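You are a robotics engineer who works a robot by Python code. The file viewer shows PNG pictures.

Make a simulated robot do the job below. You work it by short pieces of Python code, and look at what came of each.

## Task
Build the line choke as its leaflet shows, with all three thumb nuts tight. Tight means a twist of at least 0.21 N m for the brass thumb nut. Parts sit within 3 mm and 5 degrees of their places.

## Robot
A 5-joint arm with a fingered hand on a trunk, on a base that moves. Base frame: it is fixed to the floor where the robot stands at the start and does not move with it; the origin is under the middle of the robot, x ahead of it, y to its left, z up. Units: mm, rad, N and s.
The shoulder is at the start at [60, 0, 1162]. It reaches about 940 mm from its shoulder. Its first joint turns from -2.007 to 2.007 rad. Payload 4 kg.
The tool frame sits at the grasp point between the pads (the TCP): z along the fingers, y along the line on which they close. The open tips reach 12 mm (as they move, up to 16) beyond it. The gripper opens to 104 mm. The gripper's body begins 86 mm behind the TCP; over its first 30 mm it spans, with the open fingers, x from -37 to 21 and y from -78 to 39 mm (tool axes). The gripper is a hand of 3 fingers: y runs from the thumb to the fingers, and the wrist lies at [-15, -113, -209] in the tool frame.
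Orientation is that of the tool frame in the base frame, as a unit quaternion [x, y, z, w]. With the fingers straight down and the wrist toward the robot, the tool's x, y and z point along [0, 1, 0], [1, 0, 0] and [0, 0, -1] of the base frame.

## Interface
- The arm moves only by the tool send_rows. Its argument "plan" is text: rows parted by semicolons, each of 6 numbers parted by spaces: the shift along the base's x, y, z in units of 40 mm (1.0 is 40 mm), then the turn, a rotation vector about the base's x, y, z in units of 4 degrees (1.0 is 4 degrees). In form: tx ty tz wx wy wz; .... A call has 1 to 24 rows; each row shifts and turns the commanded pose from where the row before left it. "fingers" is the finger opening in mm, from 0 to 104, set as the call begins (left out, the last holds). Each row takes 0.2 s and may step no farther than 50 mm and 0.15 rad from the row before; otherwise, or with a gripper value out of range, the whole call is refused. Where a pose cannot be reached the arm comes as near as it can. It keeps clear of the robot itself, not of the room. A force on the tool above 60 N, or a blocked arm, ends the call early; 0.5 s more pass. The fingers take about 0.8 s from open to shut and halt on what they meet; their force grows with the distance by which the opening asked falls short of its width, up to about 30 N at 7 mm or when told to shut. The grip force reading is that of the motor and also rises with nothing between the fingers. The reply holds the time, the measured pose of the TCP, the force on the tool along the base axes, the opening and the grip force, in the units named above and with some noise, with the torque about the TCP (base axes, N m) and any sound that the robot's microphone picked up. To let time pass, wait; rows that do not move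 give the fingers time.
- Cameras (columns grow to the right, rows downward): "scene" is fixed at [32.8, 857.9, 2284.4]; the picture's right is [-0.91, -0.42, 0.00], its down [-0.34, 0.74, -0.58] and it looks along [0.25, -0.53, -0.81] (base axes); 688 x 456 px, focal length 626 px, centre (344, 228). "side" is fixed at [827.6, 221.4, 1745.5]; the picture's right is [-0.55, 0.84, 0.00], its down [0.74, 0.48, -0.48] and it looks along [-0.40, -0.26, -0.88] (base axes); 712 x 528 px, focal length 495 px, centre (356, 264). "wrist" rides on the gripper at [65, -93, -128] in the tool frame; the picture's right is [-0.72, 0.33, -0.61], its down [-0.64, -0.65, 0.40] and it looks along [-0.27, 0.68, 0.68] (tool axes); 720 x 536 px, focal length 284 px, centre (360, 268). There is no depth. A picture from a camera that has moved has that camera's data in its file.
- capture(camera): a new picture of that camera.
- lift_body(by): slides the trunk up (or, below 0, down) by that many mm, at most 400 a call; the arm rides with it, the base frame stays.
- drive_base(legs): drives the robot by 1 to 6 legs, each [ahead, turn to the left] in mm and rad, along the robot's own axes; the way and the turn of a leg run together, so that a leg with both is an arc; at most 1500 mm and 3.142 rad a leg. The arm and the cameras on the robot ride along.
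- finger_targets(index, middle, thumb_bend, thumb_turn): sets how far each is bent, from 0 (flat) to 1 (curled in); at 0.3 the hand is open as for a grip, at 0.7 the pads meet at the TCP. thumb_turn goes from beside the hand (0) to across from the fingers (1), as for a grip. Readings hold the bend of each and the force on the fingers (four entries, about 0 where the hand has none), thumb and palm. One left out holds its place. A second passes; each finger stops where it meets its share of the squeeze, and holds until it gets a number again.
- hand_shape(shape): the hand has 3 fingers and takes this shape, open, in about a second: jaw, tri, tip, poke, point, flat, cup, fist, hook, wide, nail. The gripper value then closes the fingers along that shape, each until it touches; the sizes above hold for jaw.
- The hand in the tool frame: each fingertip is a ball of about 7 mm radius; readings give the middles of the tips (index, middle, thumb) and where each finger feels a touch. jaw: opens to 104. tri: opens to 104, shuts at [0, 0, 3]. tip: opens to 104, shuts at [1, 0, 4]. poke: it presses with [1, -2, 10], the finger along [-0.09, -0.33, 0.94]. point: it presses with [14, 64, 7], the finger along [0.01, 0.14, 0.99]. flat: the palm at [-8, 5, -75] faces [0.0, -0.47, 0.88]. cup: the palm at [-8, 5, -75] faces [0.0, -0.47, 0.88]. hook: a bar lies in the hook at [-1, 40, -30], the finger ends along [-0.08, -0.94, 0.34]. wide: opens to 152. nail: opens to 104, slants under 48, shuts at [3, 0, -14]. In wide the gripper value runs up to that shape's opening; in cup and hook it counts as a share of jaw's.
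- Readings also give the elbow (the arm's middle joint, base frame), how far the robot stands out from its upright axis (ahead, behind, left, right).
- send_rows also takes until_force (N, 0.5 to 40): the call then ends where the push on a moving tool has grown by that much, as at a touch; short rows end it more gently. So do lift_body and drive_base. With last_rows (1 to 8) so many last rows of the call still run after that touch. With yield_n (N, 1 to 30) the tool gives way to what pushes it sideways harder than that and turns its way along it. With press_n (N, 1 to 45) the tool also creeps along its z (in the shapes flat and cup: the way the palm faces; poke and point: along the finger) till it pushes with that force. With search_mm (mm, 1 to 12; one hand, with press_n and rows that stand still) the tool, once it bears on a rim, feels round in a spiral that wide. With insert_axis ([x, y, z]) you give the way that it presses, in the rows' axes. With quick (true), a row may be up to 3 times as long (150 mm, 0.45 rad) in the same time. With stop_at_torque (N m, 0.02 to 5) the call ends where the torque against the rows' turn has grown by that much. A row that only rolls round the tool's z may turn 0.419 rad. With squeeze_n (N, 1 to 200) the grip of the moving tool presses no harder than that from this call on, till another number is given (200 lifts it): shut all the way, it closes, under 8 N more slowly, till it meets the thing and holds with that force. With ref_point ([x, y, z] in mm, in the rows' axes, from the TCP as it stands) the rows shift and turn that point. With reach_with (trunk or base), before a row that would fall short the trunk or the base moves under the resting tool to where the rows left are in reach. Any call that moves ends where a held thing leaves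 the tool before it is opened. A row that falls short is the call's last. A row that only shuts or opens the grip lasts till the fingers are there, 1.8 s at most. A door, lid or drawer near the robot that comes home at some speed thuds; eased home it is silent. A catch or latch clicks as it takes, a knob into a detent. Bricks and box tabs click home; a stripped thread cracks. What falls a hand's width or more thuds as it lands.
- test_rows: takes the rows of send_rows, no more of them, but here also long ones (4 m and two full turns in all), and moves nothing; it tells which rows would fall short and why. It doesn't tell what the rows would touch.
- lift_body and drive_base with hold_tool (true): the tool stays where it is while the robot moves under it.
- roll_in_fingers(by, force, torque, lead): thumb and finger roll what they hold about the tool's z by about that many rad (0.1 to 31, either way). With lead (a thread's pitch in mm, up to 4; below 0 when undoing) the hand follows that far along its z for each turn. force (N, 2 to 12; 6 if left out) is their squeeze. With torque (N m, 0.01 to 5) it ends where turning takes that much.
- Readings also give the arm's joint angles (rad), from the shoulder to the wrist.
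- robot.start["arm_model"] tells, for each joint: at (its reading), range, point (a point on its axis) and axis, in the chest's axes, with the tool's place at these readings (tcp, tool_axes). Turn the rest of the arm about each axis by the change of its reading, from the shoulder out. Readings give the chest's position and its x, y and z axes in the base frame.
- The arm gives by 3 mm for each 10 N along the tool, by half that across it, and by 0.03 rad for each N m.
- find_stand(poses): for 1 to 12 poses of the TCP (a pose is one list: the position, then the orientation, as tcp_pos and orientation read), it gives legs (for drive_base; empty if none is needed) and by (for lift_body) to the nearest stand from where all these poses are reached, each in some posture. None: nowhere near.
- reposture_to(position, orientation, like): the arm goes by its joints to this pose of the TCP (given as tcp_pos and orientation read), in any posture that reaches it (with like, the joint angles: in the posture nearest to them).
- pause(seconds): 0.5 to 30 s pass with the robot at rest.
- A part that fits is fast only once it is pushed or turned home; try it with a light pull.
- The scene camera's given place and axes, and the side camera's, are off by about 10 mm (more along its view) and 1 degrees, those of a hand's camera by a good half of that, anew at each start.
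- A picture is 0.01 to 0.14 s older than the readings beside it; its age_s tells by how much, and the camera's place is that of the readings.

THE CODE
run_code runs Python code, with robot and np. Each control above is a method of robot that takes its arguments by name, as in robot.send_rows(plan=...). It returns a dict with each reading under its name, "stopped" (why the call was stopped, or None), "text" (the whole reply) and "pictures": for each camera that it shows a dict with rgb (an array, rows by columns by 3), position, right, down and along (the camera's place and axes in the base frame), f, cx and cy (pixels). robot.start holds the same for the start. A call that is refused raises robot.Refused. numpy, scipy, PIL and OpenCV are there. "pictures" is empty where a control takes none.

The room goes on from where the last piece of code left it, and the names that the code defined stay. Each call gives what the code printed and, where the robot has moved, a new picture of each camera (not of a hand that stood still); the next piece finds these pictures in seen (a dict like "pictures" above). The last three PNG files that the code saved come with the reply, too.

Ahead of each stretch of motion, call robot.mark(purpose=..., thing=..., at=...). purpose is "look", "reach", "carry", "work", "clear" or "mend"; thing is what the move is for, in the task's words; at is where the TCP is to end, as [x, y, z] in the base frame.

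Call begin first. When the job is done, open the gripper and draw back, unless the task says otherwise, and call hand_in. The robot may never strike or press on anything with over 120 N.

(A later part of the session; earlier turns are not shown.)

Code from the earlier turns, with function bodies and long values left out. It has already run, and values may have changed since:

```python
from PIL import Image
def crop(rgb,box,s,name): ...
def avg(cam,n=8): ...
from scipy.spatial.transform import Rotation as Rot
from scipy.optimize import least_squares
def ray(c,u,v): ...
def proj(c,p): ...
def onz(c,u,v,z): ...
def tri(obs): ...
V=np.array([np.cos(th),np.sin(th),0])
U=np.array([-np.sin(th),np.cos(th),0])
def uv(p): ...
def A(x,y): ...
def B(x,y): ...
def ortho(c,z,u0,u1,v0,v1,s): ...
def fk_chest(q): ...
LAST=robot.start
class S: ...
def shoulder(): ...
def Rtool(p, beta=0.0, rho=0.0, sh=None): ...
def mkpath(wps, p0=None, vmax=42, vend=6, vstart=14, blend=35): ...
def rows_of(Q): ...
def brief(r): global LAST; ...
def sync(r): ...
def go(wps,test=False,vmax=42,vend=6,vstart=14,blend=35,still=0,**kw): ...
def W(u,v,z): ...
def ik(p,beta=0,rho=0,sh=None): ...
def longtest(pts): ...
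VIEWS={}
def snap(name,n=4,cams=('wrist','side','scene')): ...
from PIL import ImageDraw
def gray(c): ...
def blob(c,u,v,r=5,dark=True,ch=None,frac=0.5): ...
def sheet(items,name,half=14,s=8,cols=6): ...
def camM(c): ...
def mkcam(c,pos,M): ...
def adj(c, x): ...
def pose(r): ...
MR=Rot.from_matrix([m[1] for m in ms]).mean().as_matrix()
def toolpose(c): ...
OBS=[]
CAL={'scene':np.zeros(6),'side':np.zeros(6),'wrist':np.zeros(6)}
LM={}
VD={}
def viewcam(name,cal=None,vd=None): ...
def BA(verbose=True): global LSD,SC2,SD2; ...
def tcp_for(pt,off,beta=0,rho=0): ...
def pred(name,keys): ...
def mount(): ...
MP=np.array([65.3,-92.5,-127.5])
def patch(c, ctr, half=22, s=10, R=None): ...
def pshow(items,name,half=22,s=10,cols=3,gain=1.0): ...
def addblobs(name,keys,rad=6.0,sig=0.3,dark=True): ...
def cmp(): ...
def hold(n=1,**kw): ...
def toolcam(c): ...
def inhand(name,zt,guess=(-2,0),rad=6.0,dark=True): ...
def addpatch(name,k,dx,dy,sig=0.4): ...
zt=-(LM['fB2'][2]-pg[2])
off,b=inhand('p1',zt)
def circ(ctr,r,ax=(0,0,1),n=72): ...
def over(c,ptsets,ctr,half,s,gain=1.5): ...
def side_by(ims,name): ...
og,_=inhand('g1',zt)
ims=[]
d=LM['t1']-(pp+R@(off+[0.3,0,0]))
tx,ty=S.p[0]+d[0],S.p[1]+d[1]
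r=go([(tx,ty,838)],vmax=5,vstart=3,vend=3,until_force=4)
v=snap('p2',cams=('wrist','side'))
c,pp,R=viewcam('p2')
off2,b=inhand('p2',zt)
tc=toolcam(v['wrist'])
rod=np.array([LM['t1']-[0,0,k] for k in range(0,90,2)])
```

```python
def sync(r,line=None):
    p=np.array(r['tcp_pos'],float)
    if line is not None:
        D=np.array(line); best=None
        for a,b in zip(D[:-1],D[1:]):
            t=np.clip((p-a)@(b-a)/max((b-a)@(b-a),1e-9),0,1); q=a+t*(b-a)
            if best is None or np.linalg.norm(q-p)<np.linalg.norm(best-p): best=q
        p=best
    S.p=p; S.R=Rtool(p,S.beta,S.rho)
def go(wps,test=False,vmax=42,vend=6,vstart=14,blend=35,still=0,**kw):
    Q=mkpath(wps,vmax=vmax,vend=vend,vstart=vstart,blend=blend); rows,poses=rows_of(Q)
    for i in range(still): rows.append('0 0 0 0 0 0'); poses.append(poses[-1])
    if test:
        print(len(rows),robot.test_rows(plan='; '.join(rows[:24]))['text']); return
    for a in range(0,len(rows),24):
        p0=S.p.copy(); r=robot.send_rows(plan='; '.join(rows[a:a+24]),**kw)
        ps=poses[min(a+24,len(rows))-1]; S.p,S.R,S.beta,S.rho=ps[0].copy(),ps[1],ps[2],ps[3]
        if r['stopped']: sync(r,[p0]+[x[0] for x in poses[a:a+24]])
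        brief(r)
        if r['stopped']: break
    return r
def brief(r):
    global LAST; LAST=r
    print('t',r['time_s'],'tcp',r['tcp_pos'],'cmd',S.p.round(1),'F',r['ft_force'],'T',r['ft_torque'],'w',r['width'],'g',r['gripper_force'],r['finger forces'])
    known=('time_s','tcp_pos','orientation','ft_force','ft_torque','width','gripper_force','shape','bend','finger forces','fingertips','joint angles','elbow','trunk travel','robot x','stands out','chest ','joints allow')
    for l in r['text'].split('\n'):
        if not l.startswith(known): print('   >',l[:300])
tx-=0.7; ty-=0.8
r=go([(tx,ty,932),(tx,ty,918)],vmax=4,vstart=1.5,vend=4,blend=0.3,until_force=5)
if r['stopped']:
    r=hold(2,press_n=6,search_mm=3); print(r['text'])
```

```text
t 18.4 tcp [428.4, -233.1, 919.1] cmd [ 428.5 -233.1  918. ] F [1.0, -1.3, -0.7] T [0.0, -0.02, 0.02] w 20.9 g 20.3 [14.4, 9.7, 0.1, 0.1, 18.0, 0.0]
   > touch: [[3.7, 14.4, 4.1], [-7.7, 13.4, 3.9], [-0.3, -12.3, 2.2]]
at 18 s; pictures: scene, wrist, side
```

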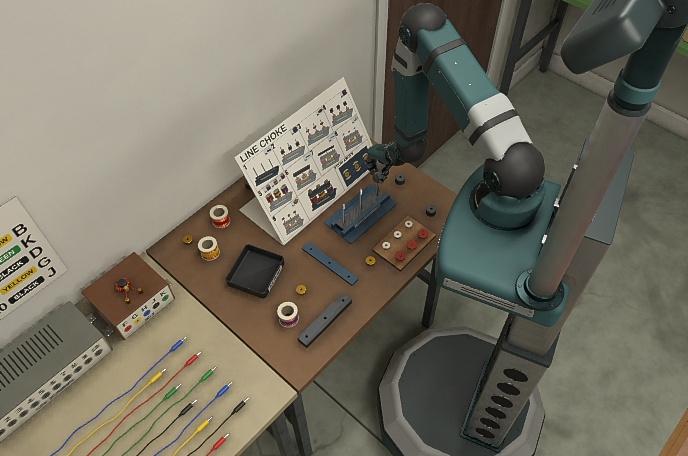

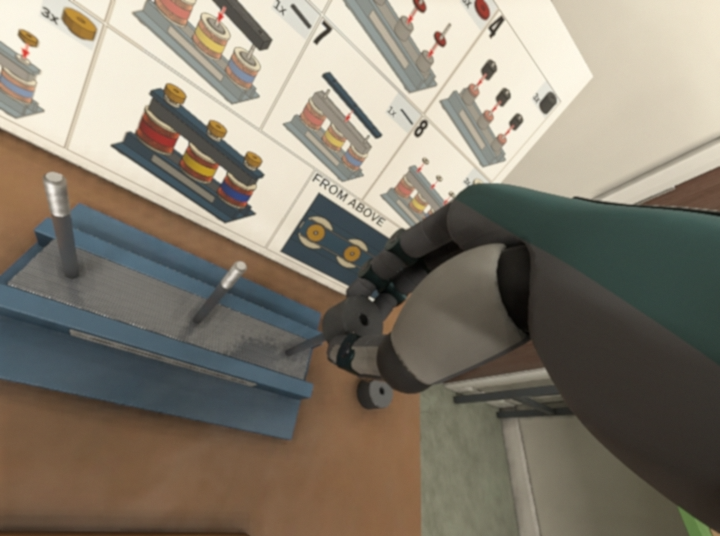

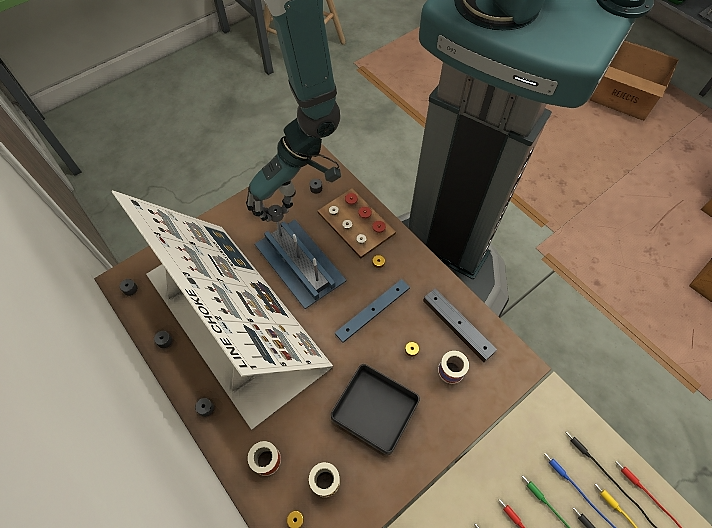

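```python
r=go([(tx,ty,838)],vmax=5,vstart=5,vend=3,until_force=5)
v=snap('p3',cams=('wrist','side')); c,pp,R=viewcam('p3'); print(pp)
crop(v['wrist']['rgb'],(200,150,560,430),3,'a.png')
```

```text
t 22.4 tcp [429.4, -233.8, 843.7] cmd [ 428.5 -233.1  843.7] F [0.5, -0.5, 0.3] T [0.01, -0.01, -0.04] w 20.8 g 20.3 [13.2, 8.8, 0.1, 0.1, 18.0, 0.0]
   > touch: [[3.8, 14.6, 4.0], [-7.5, 13.1, 4.1], [-0.4, -13.5, 3.2]]
   > stopped in row 17: the force on the tool changed by as much as was asked; the commanded pose now lies on the row's line, as far along as the tool got
[ 429.53 -233.96  844.02]
at 22 s; pictures: scene, wrist, side, a.png
```

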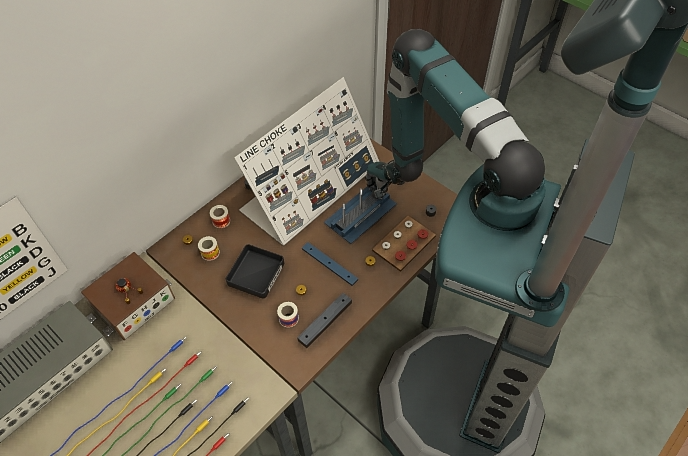

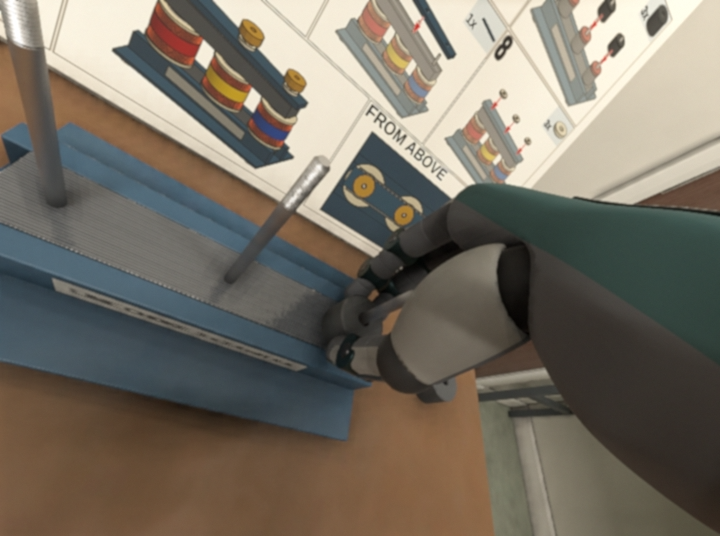

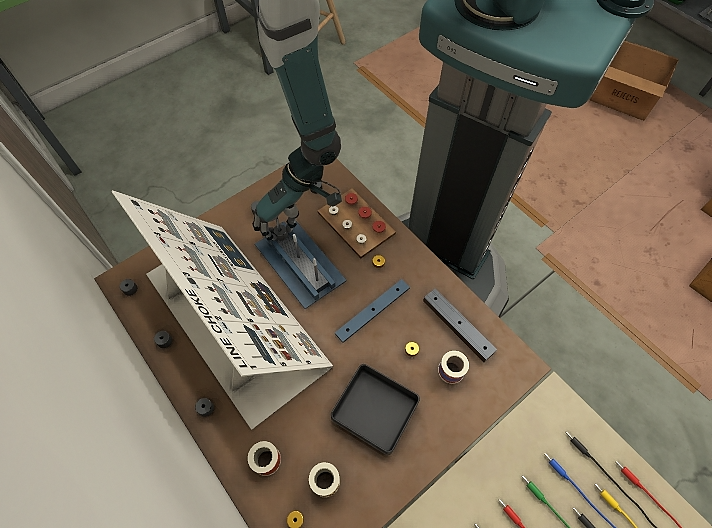

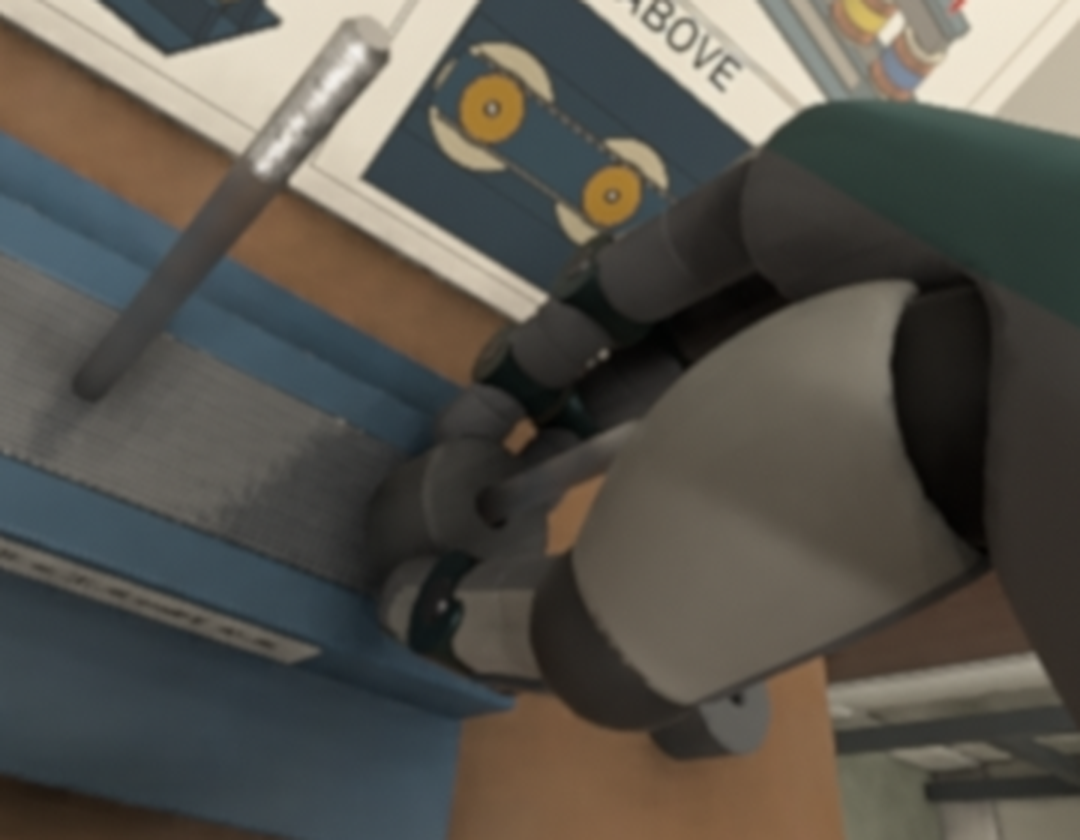

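```python
RODT={'t1':(tx,ty)}
robot.mark(purpose='clear',thing='first core ring',at=[tx,ty,935])
r=hold(2,fingers=48)
p=tcp_for(LM['fA'],[-1.0,0,0])
r=go([(tx,ty,937)],vend=25)
robot.mark(purpose='reach',thing='second core ring',at=[p[0],p[1],818.5])
r=go([(tx-8,ty-30,945),(p[0],p[1],905),(p[0],p[1],837)],blend=40)
v=snap('h4',cams=('wrist','side')); c=viewcam('h4')[0]
LM['c1']=LM['s1']+[0,0,18]
pshow([(c,LM[k],[3.3,15],k) for k in ['fA','c1']],'a.png',gain=1.5)
```

```text
t 23.8 tcp [429.4, -233.8, 844.0] cmd [ 428.5 -233.1  843.7] F [0.1, -0.1, 0.4] T [-0.01, 0.05, 0.05] w 48.0 g 0.2 [0.0, 0.0, 0.0, 0.1, 0.0, 0.0]
   > mean force: [0.38, -0.18, -0.13]
t 25.0 tcp [429.1, -232.2, 939.5] cmd [ 428.5 -233.1  937. ] F [0.3, -0.4, 0.5] T [-0.05, 0.05, -0.01] w 48.0 g 0.1 [0.0, 0.0, 0.1, 0.0, 0.1, 0.1]
t 26.8 tcp [393.4, -329.8, 838.0] cmd [ 393.2 -330.7  837. ] F [-0.4, 0.9, -0.2] T [0.03, 0.01, -0.01] w 48.0 g 0.1 [0.1, 0.0, 0.1, 0.0, 0.0, 0.0]
at 27 s; pictures: scene, wrist, side, a.png
```

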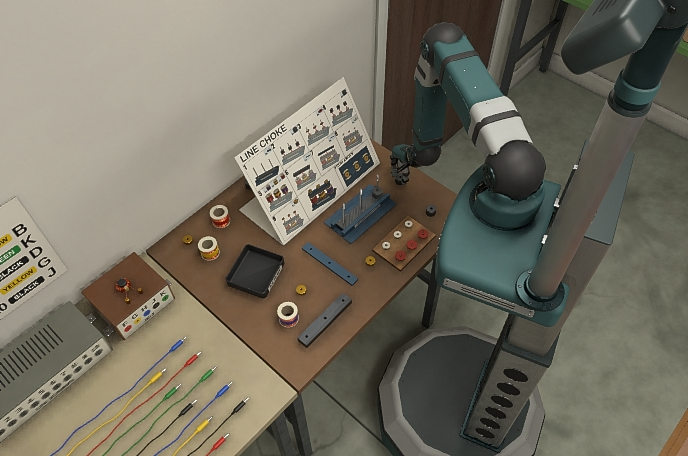

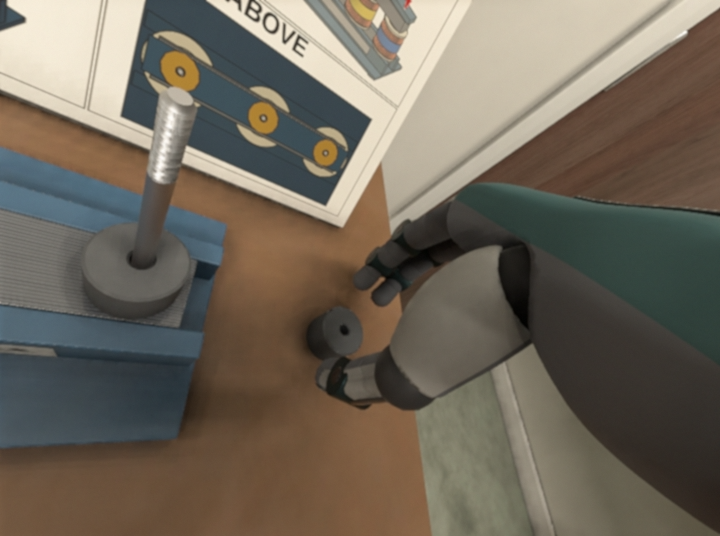

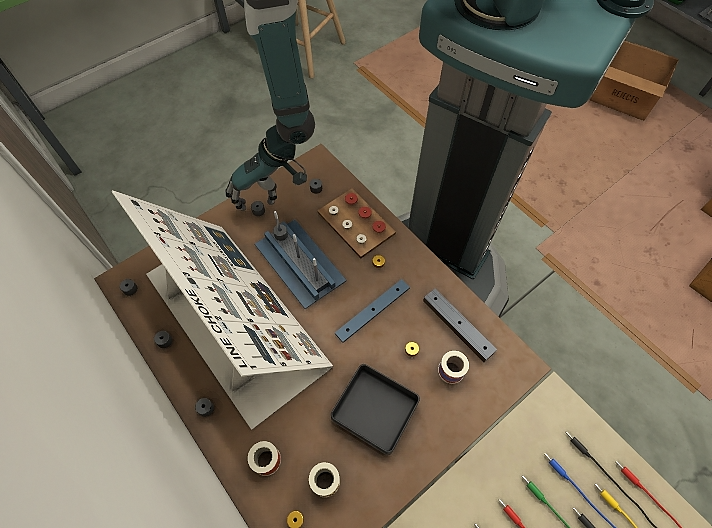

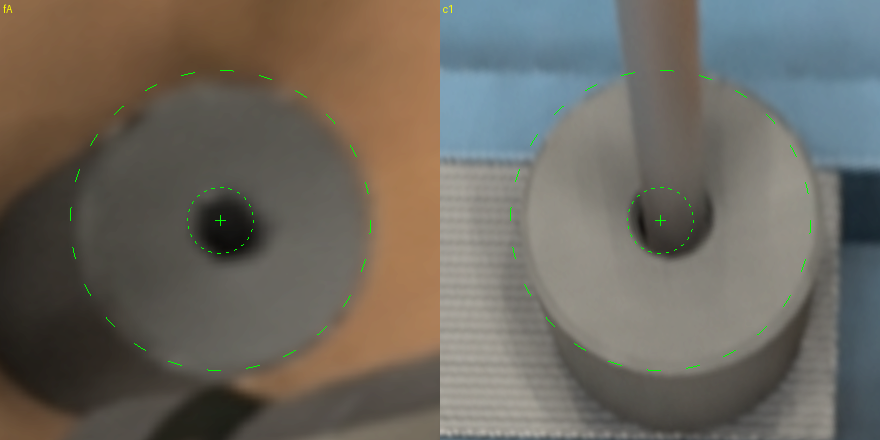

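```python
_tp=toolpose
def priorpose(name):
    v=VIEWS[name]
    if 'prior' not in v:
        p,R=_tp(v['wrist']); pr,Rr=pose(v['r']); pc,Rc=v['cmd']
        Rm=Rot.from_matrix([R,Rr,Rc]).mean(weights=[1,1,1.5]).as_matrix()
        p=np.array(v['wrist']['position'])-Rm@MP
        v['prior']=((p+pr+pc*0.7)/2.7,Rm)
    return v['prior']
def viewcam(name,cal=None,vd=None):
    c=VIEWS[name]['wrist']; p,R=priorpose(name); vd=VD.get(name,np.zeros(6)) if vd is None else vd
    p=p+vd[:3]; R=Rot.from_rotvec(vd[3:]).as_matrix()@R
    return adj(mkcam(c,p+R@MP,R@MR),CAL['wrist'] if cal is None else cal),p,R
def pnp(name,obs,sp=0.7,sr=0.002):
    def f(x):
        c=viewcam(name,vd=x)[0]; return np.concatenate([(proj(c,LM[k])-(a,b))/s for k,a,b,s in obs]+[x/np.r_[[sp]*3,[sr]*3]])
    s=least_squares(f,np.zeros(6),x_scale=[1,1,1,.002,.002,.002]); VD[name]=s.x; print('pnp',s.x[:3],np.degrees(s.x[3:]),'res',s.fun[:-6])
addblobs('h4',['fA'])
p=tcp_for(LM['fA'],[-1.0,0,0])
r=go([(p[0],p[1],818.5)],vstart=8,vend=4)
r=hold(1,fingers=0,squeeze_n=20)
p=tcp_for(LM['t2'],[-0.6,0.1,0])
robot.mark(purpose='carry',thing='second core ring onto the middle rod',at=[p[0],p[1],842])
r=go([(S.p[0],S.p[1],955),(p[0],p[1],958)],blend=40,vstart=10,vend=3,still=1)
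v=snap('p4',cams=('wrist','side')); c,pp,R=viewcam('p4'); off,b=inhand('p4',zt); print(off,pp+R@off-LM['t2'])
pshow([(c,LM[k],[2.2,3],k) for k in ['t1','t2','t3','s2','s3']]+[(c,pp+R@off,[3.3,15],'held')],'a.png',gain=1.2,half=20)
```

```text
fA [344.22 330.19] d [0.69 1.43]
t 27.7 tcp [393.5, -330.1, 818.5] cmd [ 393.2 -330.7  818.5] F [0.2, 0.6, -1.6] T [-0.01, 0.0, -0.03] w 48.0 g 0.1 [0.1, 0.0, 0.0, 0.1, 0.0, 0.0]
t 29.2 tcp [393.5, -329.9, 818.2] cmd [ 393.2 -330.7  818.5] F [0.0, 0.1, 0.9] T [0.0, -0.03, 0.03] w 22.3 g 13.9 [6.9, 5.4, 0.0, 0.0, 11.9, 0.0]
   > mean force: [0.17, -0.11, 0.14]
   > touch: [[3.8, 12.3, 4.0], [-10.6, 12.6, 3.9], [-2.1, -16.1, 3.5]]
t 31.7 tcp [451.4, -167.5, 959.3] cmd [ 452.1 -167.6  958. ] F [-0.2, 0.0, -0.5] T [-0.02, 0.01, -0.01] w 18.4 g 19.7 [10.1, 7.9, 0.0, 0.0, 17.7, 0.0]
   > touch: [[5.3, 12.1, 4.0], [-10.5, 12.4, 4.6], [-1.0, -13.9, 3.1]]
[-1.93 -2.66 -2.93] [-3.42 -0.35 46.08]
at 32 s; pictures: scene, wrist, side, a.png
```

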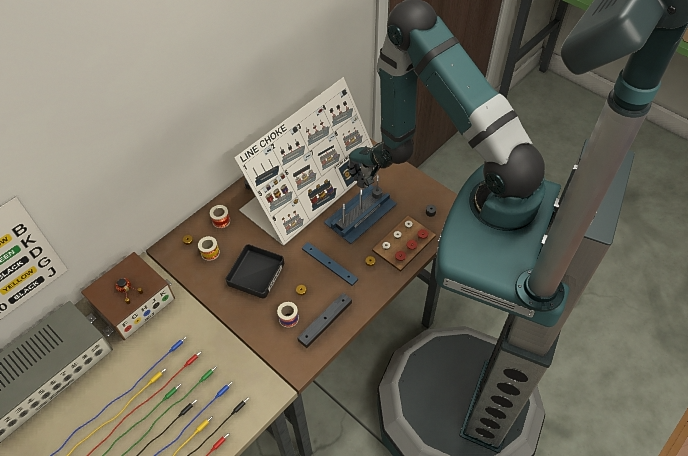

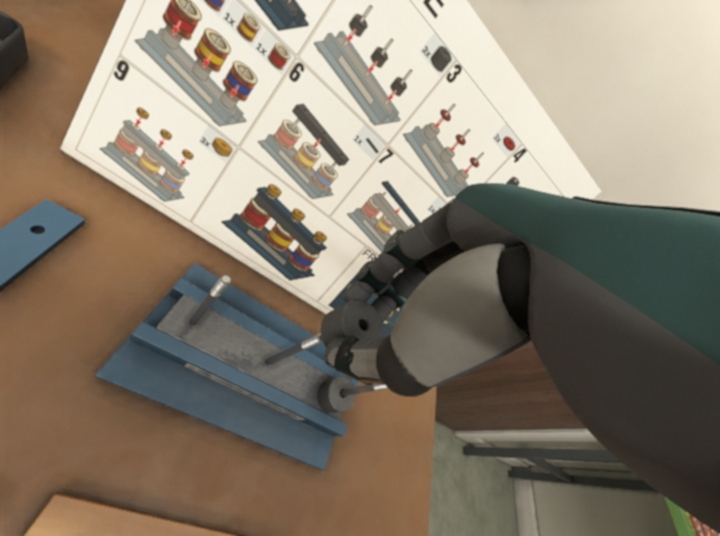

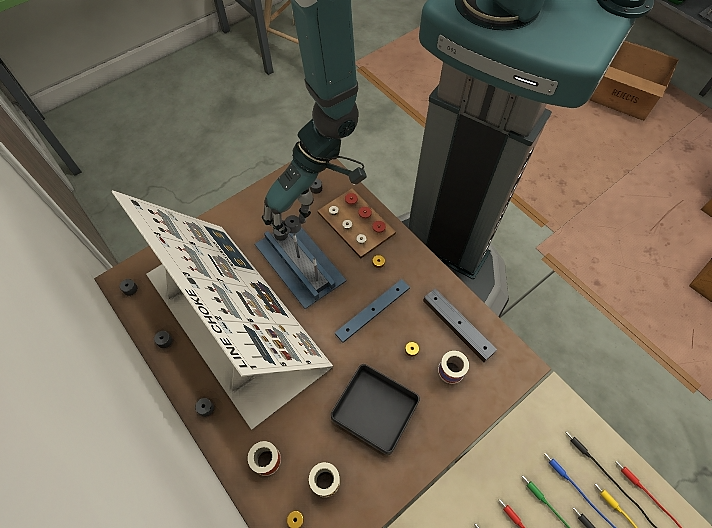

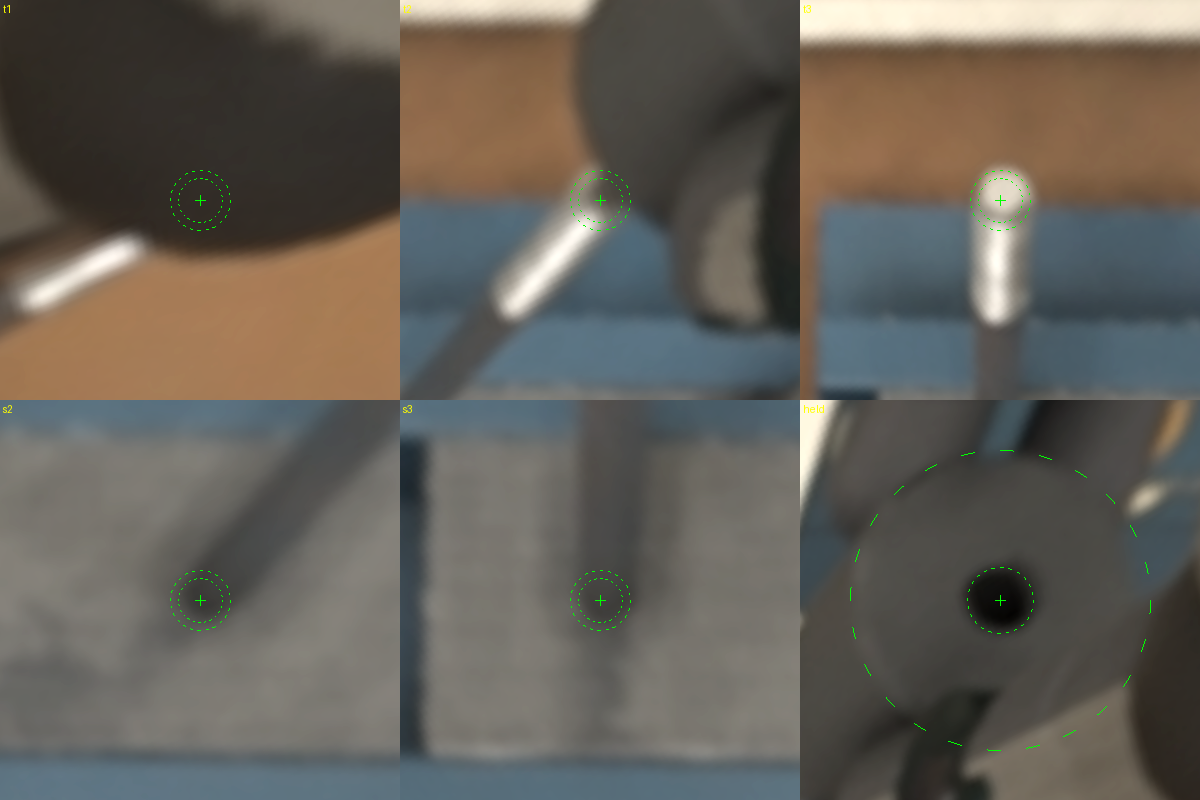

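```python
print(LAST['fingertips'])
def cylview(name,o,rad=15,h=18,ax=(0,0,1),hole=3.6,half=45,s=7):
    tc=toolcam(VIEWS[name]['wrist']); o=np.array(o,float); ax=np.array(ax,float); ax/=np.linalg.norm(ax)
    return over(tc,[circ(o,rad,ax),circ(o+h*ax,rad,ax),circ(o,hole,ax)],o+[0,0,h*.4],half,s)
def cylside(name,o,rad=15,h=18,ax=(0,0,1),half=22,s=14,rod=None):
    c,pp,R=viewcam(name); o=np.array(o,float); ax=np.array(ax,float); ax/=np.linalg.norm(ax)
    sets=[circ(pp+R@o,rad,R@ax),circ(pp+R@(o+h*ax),rad,R@ax),[pp+R@o]]
    if rod: sets.append(np.array([LM[rod]-[0,0,k] for k in range(0,60,2)]))
    return over(adj(VIEWS[name]['side'],CAL['side']),sets,pp+R@o,half,s)
side_by([cylview('p4',off),cylside('p4',off,rod='t2')],'a.png')
```

```text
[[5.8, 15.5, 4.5], [-11.6, 15.9, 3.6], [0.5, -20.0, 2.8]]
at 32 s; pictures: a.png
```

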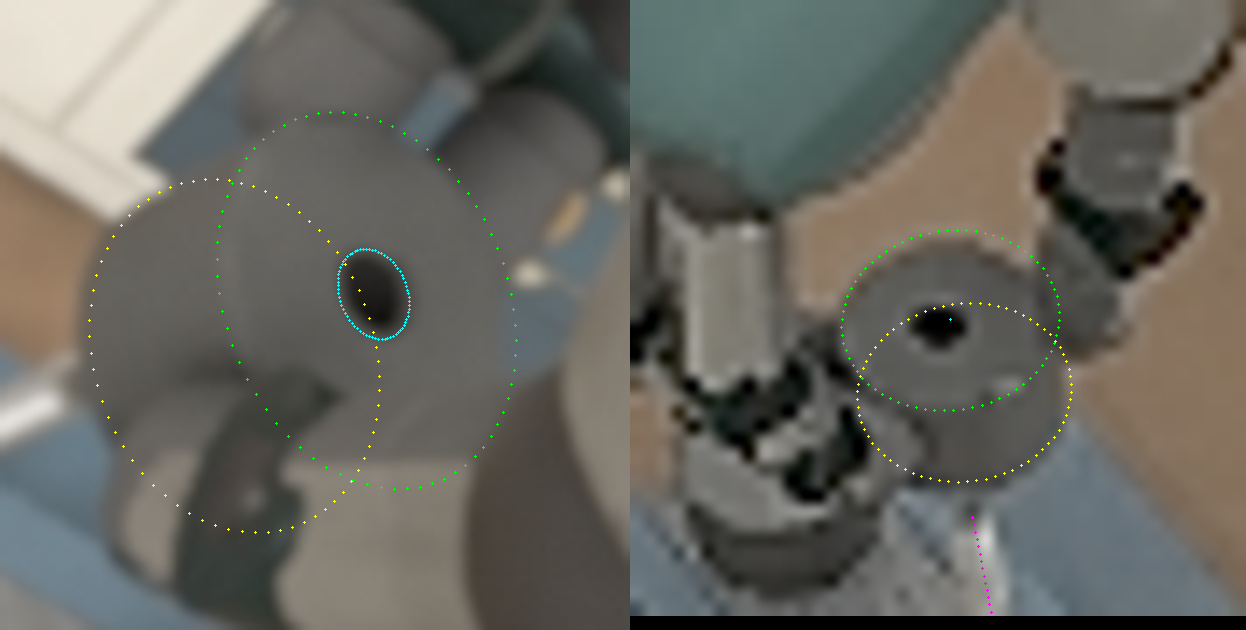

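```python
def pq(name,k,dx,dy,s=0.4):
    c=viewcam(name)[0]; q=proj(c,LM[k]-U*dx+V*dy); return (k,q[0],q[1],s)
ob=[pq('p4','t3',0.5,0.8),pq('p4','t2',-0.2,0.5,0.8),pq('p4','s3',0.8,1.0,1.0),pq('p4','s2',0.2,0.5,1.0)]
pnp('p4',ob); OBS+=[('wrist','p4',*o) for o in ob]
c,pp,R=viewcam('p4'); off=np.array([-2.6,-1.6,-1.5]); d=LM['t2']-(pp+R@off); print(pp,pp-S.p,d)
def thread(tx,ty,zc,zs,f=5,search=3,press=6):
    # zc: TCP height at which the part meets the rod tip; zs: seat height
    r=go([(tx,ty,zc+12),(tx,ty,zc+4)],blend=4,vstart=10,vend=5)
    r=go([(tx,ty,zs-3)],vmax=5,vstart=3,vend=3,until_force=f)
    return r
tx,ty=S.p[:2]+d[:2]
r=thread(tx,ty,932,843.5)
```

```text
pnp [-0.53  0.6   0.04] [0.01 0.02 0.03] res [-0.54  0.05  1.    0.22 -0.65  0.02  0.31 -0.13]
[ 451.23 -167.35  958.82] [-0.88  0.28  0.82] [  3.27   0.81 -44.7 ]
t 32.7 tcp [456.2, -167.1, 936.5] cmd [ 455.4 -166.8  936. ] F [0.1, 0.2, 0.3] T [0.01, -0.01, 0.03] w 18.4 g 20.2 [10.1, 7.8, 0.0, 0.0, 17.7, 0.0]
   > touch: [[4.8, 12.3, 3.3], [-10.1, 12.4, 4.2], [-0.5, -14.3, 3.8]]
t 37.3 tcp [456.1, -167.6, 846.8] cmd [ 455.4 -166.8  846.8] F [0.3, -0.5, -0.2] T [0.0, 0.02, 0.0] w 19.2 g 20.1 [11.1, 9.3, 0.1, 0.1, 19.4, 0.0]
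   > touch: [[4.2, 10.7, 2.9], [-10.3, 10.8, 4.5], [-0.3, -15.7, 3.4]]
   > stopped in row 20: the force on the tool changed by as much as was asked; the commanded pose now lies on the row's line, as far along as the tool got
at 37 s; pictures: scene, wrist, side
```

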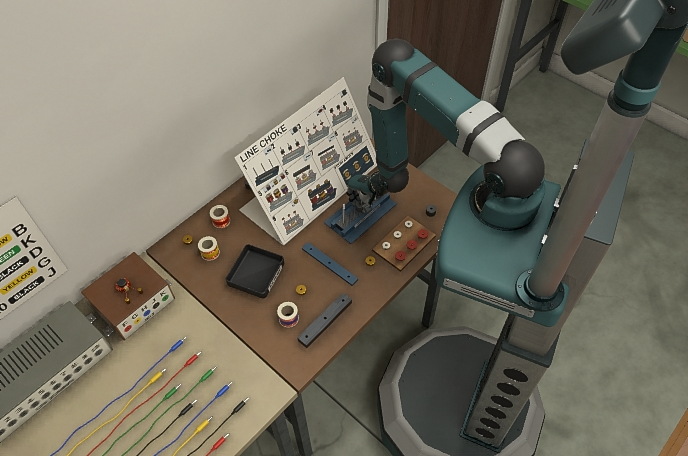

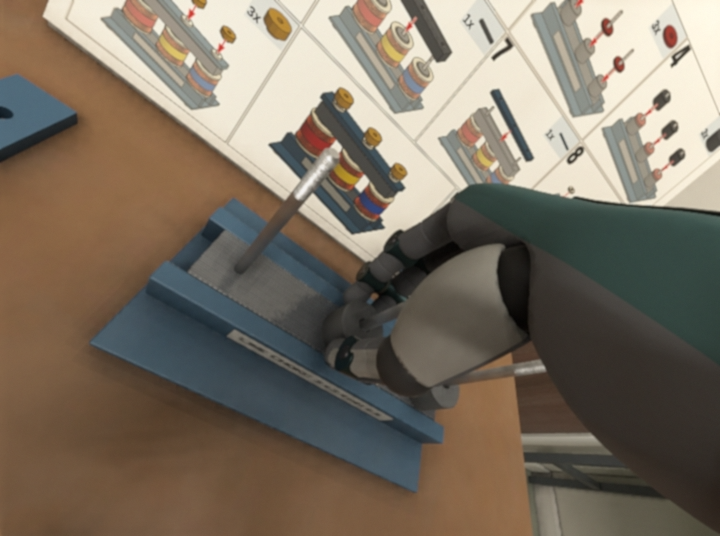

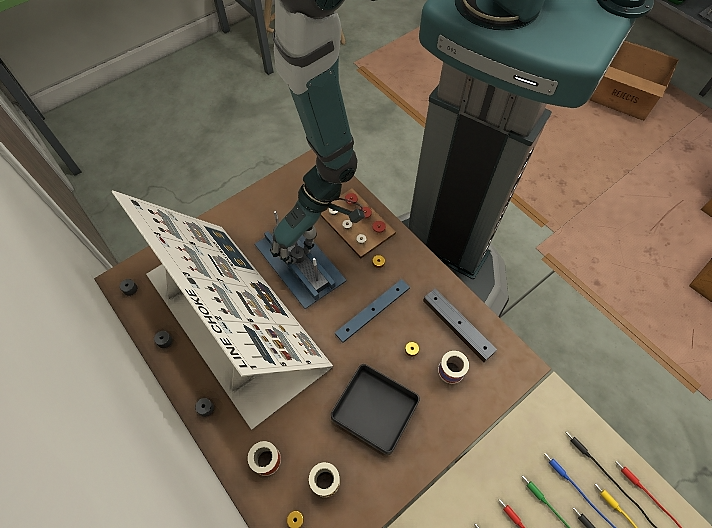

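```python
robot.mark(purpose='clear',thing='second core ring',at=[tx,ty,937])
r=hold(1,fingers=48)
p=tcp_for(LM['fC'],[-2.0,0,0])
r=go([(tx,ty,935)],vend=25)
robot.mark(purpose='reach',thing='third core ring',at=[p[0],p[1],818.5])
r=go([(tx-45,ty-15,945),(p[0]+10,p[1]+4,890),(p[0],p[1],837)],blend=50)
v=snap('h5',cams=('wrist','side')); c=viewcam('h5')[0]
LM['c2']=LM['s2']+[0,0,18]
pshow([(c,LM[k],[3.3,15],k) for k in ['fC','c1','r1','w1']]+[(adj(v['side'],CAL['side']),LM[k],[3.3,15],k) for k in ['c1','c2']],'a.png',gain=1.3)
```

```text
t 38.6 tcp [454.5, -166.3, 846.1] cmd [ 455.4 -166.8  846.8] F [0.2, 0.5, -0.9] T [-0.02, 0.0, 0.02] w 47.9 g 0.1 [0.0, 0.1, 0.0, 0.0, 0.1, 0.1]
   > mean force: [0.05, -0.25, 0.04]
t 39.7 tcp [452.7, -166.5, 933.8] cmd [ 455.4 -166.8  935. ] F [0.0, 0.1, -0.8] T [-0.02, 0.03, -0.04] w 48.4 g 0.0 [0.0, 0.0, 0.0, 0.0, 0.0, 0.1]
t 41.9 tcp [267.3, -256.9, 833.8] cmd [ 266.5 -255.7  837. ] F [-1.1, -0.2, -0.4] T [-0.01, -0.02, 0.02] w 48.4 g 0.0 [0.0, 0.1, 0.0, 0.0, 0.0, 0.1]
at 42 s; pictures: scene, wrist, side, a.png
```

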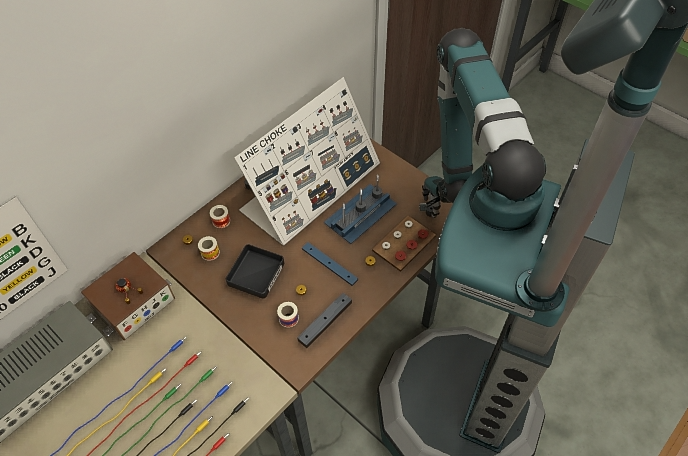

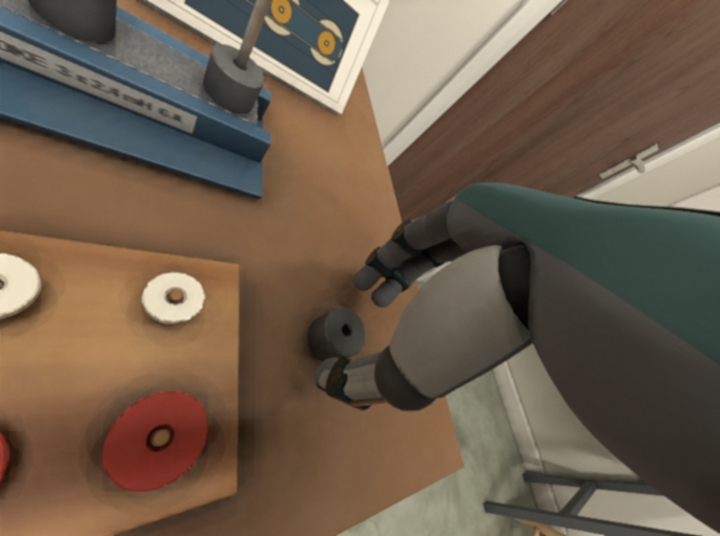

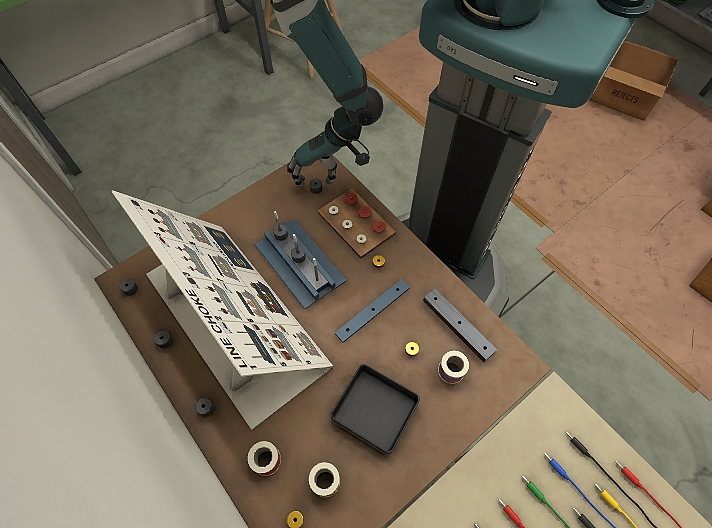

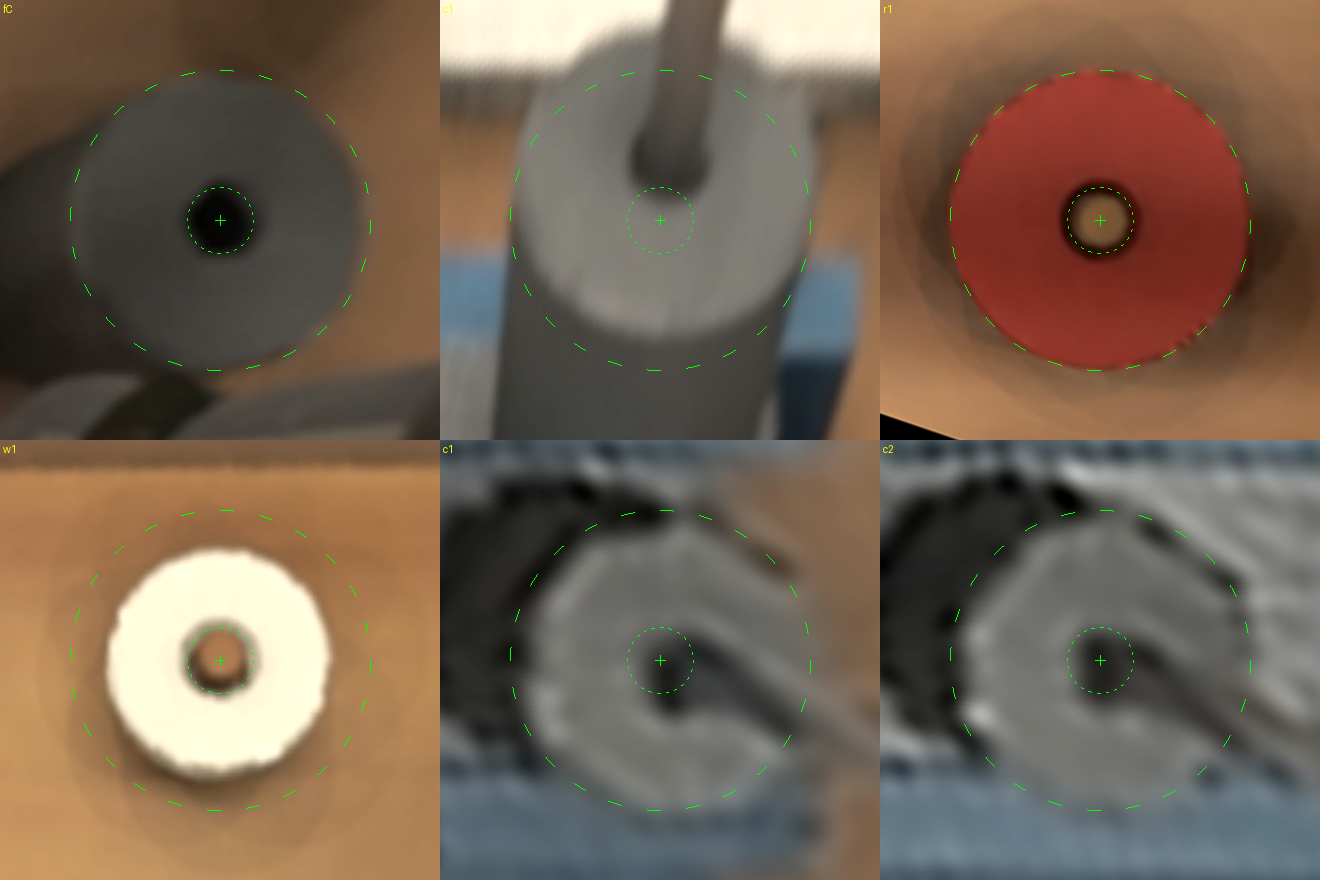

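```python
addblobs('h5',['fC']); addpatch('h5','r1',0,0.05,0.3); addpatch('h5','w1',-0.15,0.0,0.3)
p=tcp_for(LM['fC'],[-2.2,-0.5,0])
r=go([(p[0],p[1],818.0)],vstart=8,vend=4)
r=hold(1,fingers=0,squeeze_n=20)
v=snap('g3',cams=('wrist',))
p=tcp_for(LM['t3'],[-2.2,-1,0])
robot.mark(purpose='carry',thing='third core ring onto the left rod',at=[p[0],p[1],844])
r=go([(S.p[0]+5,S.p[1]+3,880),(380,-170,955),(p[0],p[1],961)],blend=50,vstart=10,vend=3,still=1)
v=snap('p5',cams=('wrist','side')); c,pp,R=viewcam('p5'); off,b=inhand('p5',-2.5); print(off,pp+R@off-LM['t3'],r['fingertips'])
pshow([(c,LM[k],[2.2,3],k) for k in ['t2','t3','s3','b1','b2','b3']],'a.png',gain=1.2,half=20)
side_by([cylview('p5',off,h=19.5),cylside('p5',off,h=19.5,rod='t3')],'b.png')
```

```text
fC [346.23 330.27] d [-0.02  0.23]
t 42.7 tcp [267.2, -256.1, 814.5] cmd [ 267. -256.  818.] F [-0.9, -1.3, 0.2] T [0.01, 0.01, 0.01] w 48.4 g 0.0 [0.0, 0.1, 0.1, 0.1, 0.0, 0.0]
t 44.6 tcp [267.1, -255.9, 814.5] cmd [ 267. -256.  818.] F [-0.1, 0.3, 0.3] T [0.0, -0.02, -0.01] w 20.9 g 15.4 [8.9, 5.1, 0.0, 0.1, 13.8, 0.0]
   > mean force: [-0.21, 0.06, 0.18]
   > touch: [[4.6, 12.9, 4.0], [-8.5, 12.1, 3.8], [-0.5, -14.9, 2.6]]
t 47.7 tcp [478.6, -101.2, 958.5] cmd [ 476.7 -100.5  961. ] F [0.1, -1.1, -0.8] T [0.0, -0.03, -0.01] w 18.5 g 20.1 [12.7, 8.6, 0.0, 0.0, 18.8, 0.1]
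   > touch: [[3.2, 13.3, 4.2], [-10.1, 12.6, 4.3], [1.4, -15.2, 3.3]]
[-3.51  0.6  -2.5 ] [ 2.41 -2.3  46.26] [[6.5, 16.5, 3.9], [-11.7, 15.8, 3.8], [0.7, -20.1, 3.0]]
at 48 s; pictures: scene, wrist, side, a.png, b.png
```

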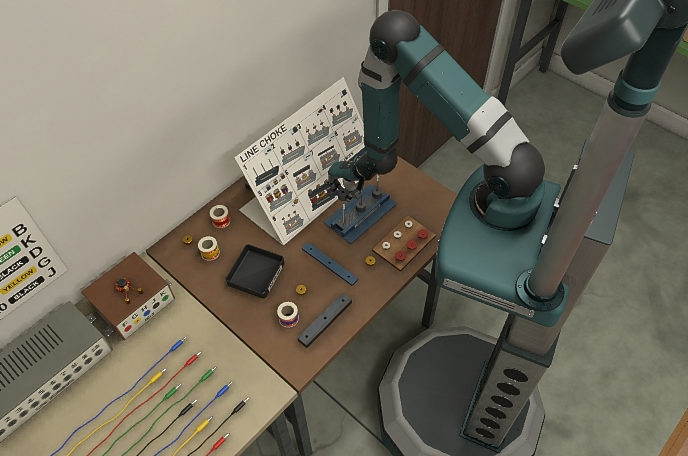

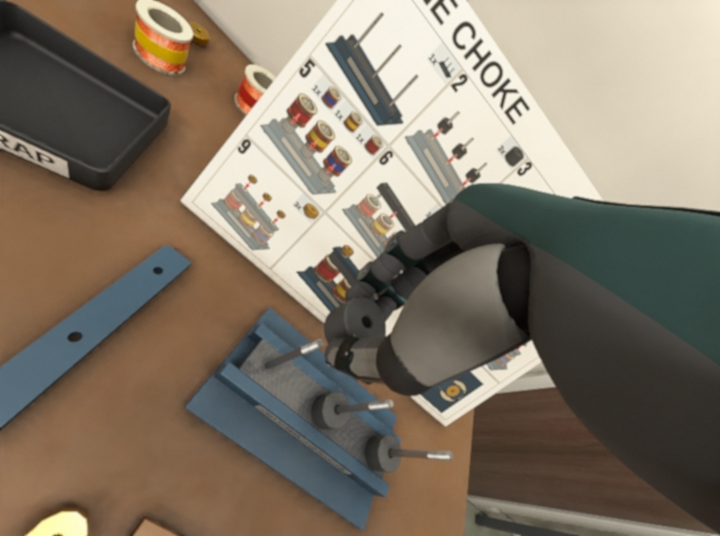

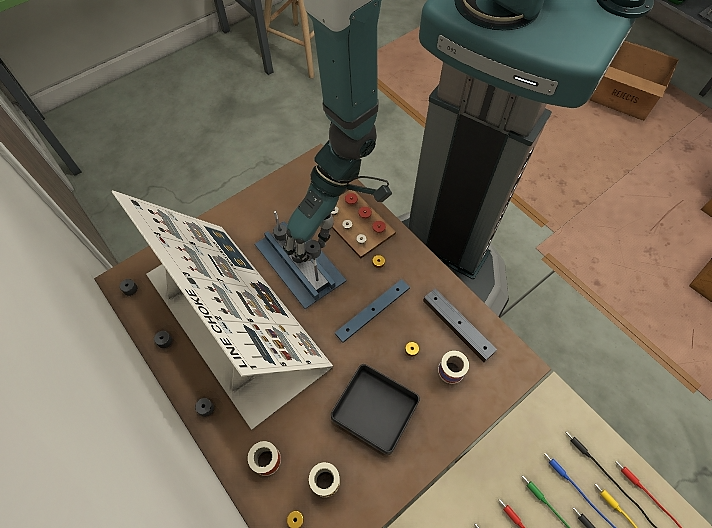

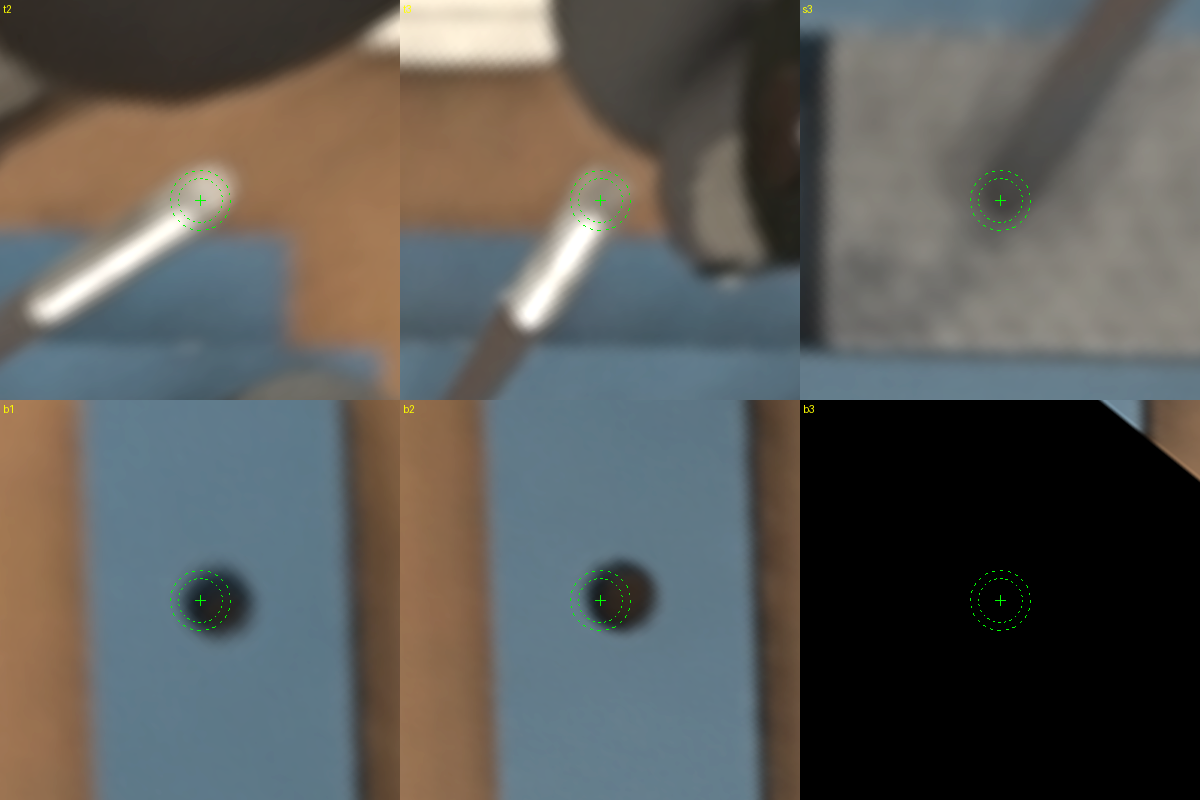

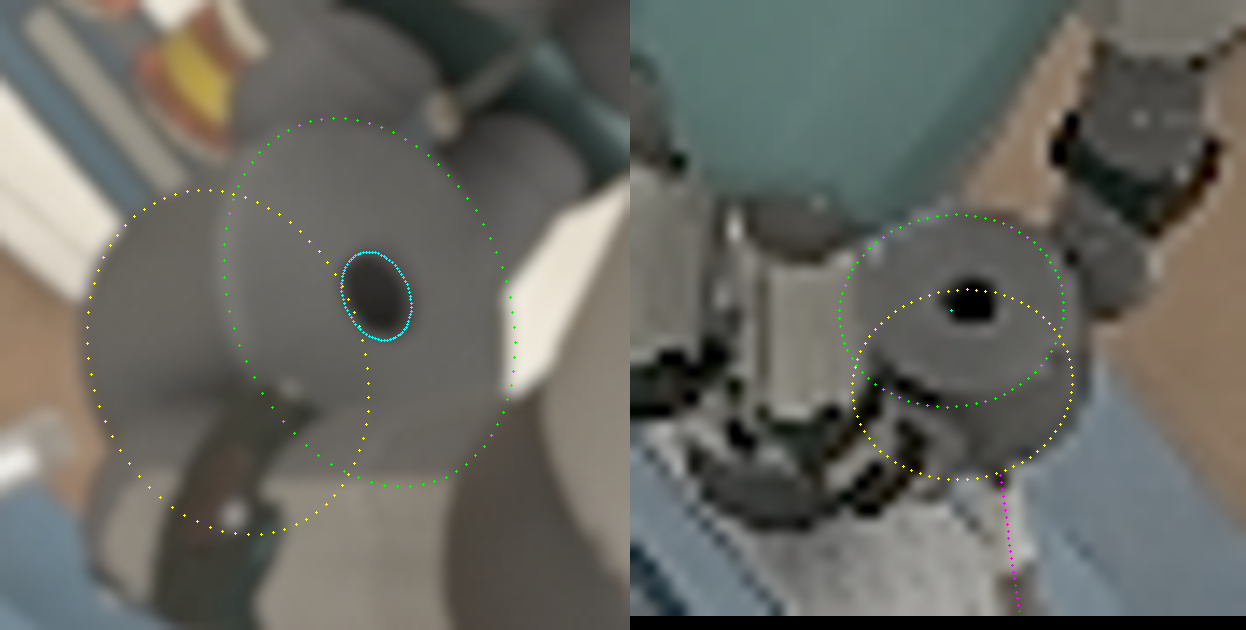

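```python
for n in ('h5','g3','p5'):
    VIEWS[n]['cmd'][0][2]-=3; VIEWS[n].pop('prior',None)
S.p[2]-=3; S.nz=99
_brief=brief
def brief(r):
    if r['stopped']: S.nz=0
    elif S.nz<4:
        S.nz+=1; S.p[2]+=(r['tcp_pos'][2]-S.p[2])/S.nz
    _brief(r)
c_old=adj(mkcam(VIEWS['p5']['wrist'],pp+R@MP,R@MR),CAL['wrist'])
def pq2(c,k,dx,dy,s=0.4): q=proj(c,LM[k]-U*dx+V*dy); return (k,q[0],q[1],s)
ob=[pq2(c_old,'t2',0.7,0.9),pq2(c_old,'t3',0.1,0.5,0.5),pq2(c_old,'s3',0.7,1.3,1.0)]
OBS+=[('wrist','p5',*o) for o in ob]+[('wrist','p5',*pq2(c_old,'b1',1.6,-0.2,0.3)),('wrist','p5',*pq2(c_old,'b2',2.0,0.4,0.3))]
pnp('p5',ob)
def tipfit(ft,rad=15):
    ft=np.array(ft)[:,:2]
    s=least_squares(lambda x:np.r_[np.linalg.norm(ft-x[:2],axis=1)-(rad+7-x[2]*np.array([1,1,1.25])),(x[2]-2.5)*0.05],[-2,0,2.5]); return s.x
print(tipfit(LAST['fingertips']),tipfit(VIEWS['p4']['r']['fingertips']),tipfit(VIEWS['p1']['r']['fingertips']))
c,pp,R=viewcam('p5'); off,b=inhand('p5',-5.3); print(off)
d=LM['t3']-(pp+R@off); print(pp,pp-S.p,d)
tx,ty=S.p[:2]+d[:2]+0.5*(pp-S.p)[:2]; print(tx,ty)
r=thread(tx,ty,930.5,840.5)
```

```text
pnp [-0.27  0.02 -0.03] [ 0.03  0.02 -0.02] res [-0.31  0.28  0.66 -0.3  -0.91  0.32]
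[-1.93 -1.24  2.36] [-3.3  -1.64  2.6 ] [-0.54  0.21  2.31]
[-1.95 -1.54 -5.3 ]
[ 477.61 -101.12  958.57] [ 0.95 -0.59  0.57] [ -0.49   0.21 -48.24]
476.650160588976 -100.61689482178127
t 48.7 tcp [475.4, -100.5, 934.3] cmd [ 476.7 -100.6  934.5] F [0.0, -0.4, -1.3] T [0.02, -0.01, 0.01] w 18.5 g 20.0 [12.3, 9.3, 0.1, 0.0, 19.2, 0.0]
   > touch: [[3.3, 13.8, 3.7], [-9.0, 12.1, 4.1], [0.0, -15.1, 3.5]]
t 53.6 tcp [476.5, -100.6, 842.5] cmd [ 476.7 -100.6  842.5] F [0.9, -0.6, 1.5] T [-0.02, -0.06, 0.0] w 18.8 g 19.9 [13.5, 9.6, 0.0, 0.0, 19.2, 0.1]
   > touch: [[2.6, 13.2, 3.9], [-9.2, 12.2, 3.3], [-0.1, -15.7, 3.0]]
   > stopped in row 21: the force on the tool changed by as much as was asked; the commanded pose now lies on the row's line, as far along as the tool got
at 54 s; pictures: scene, wrist, side
```

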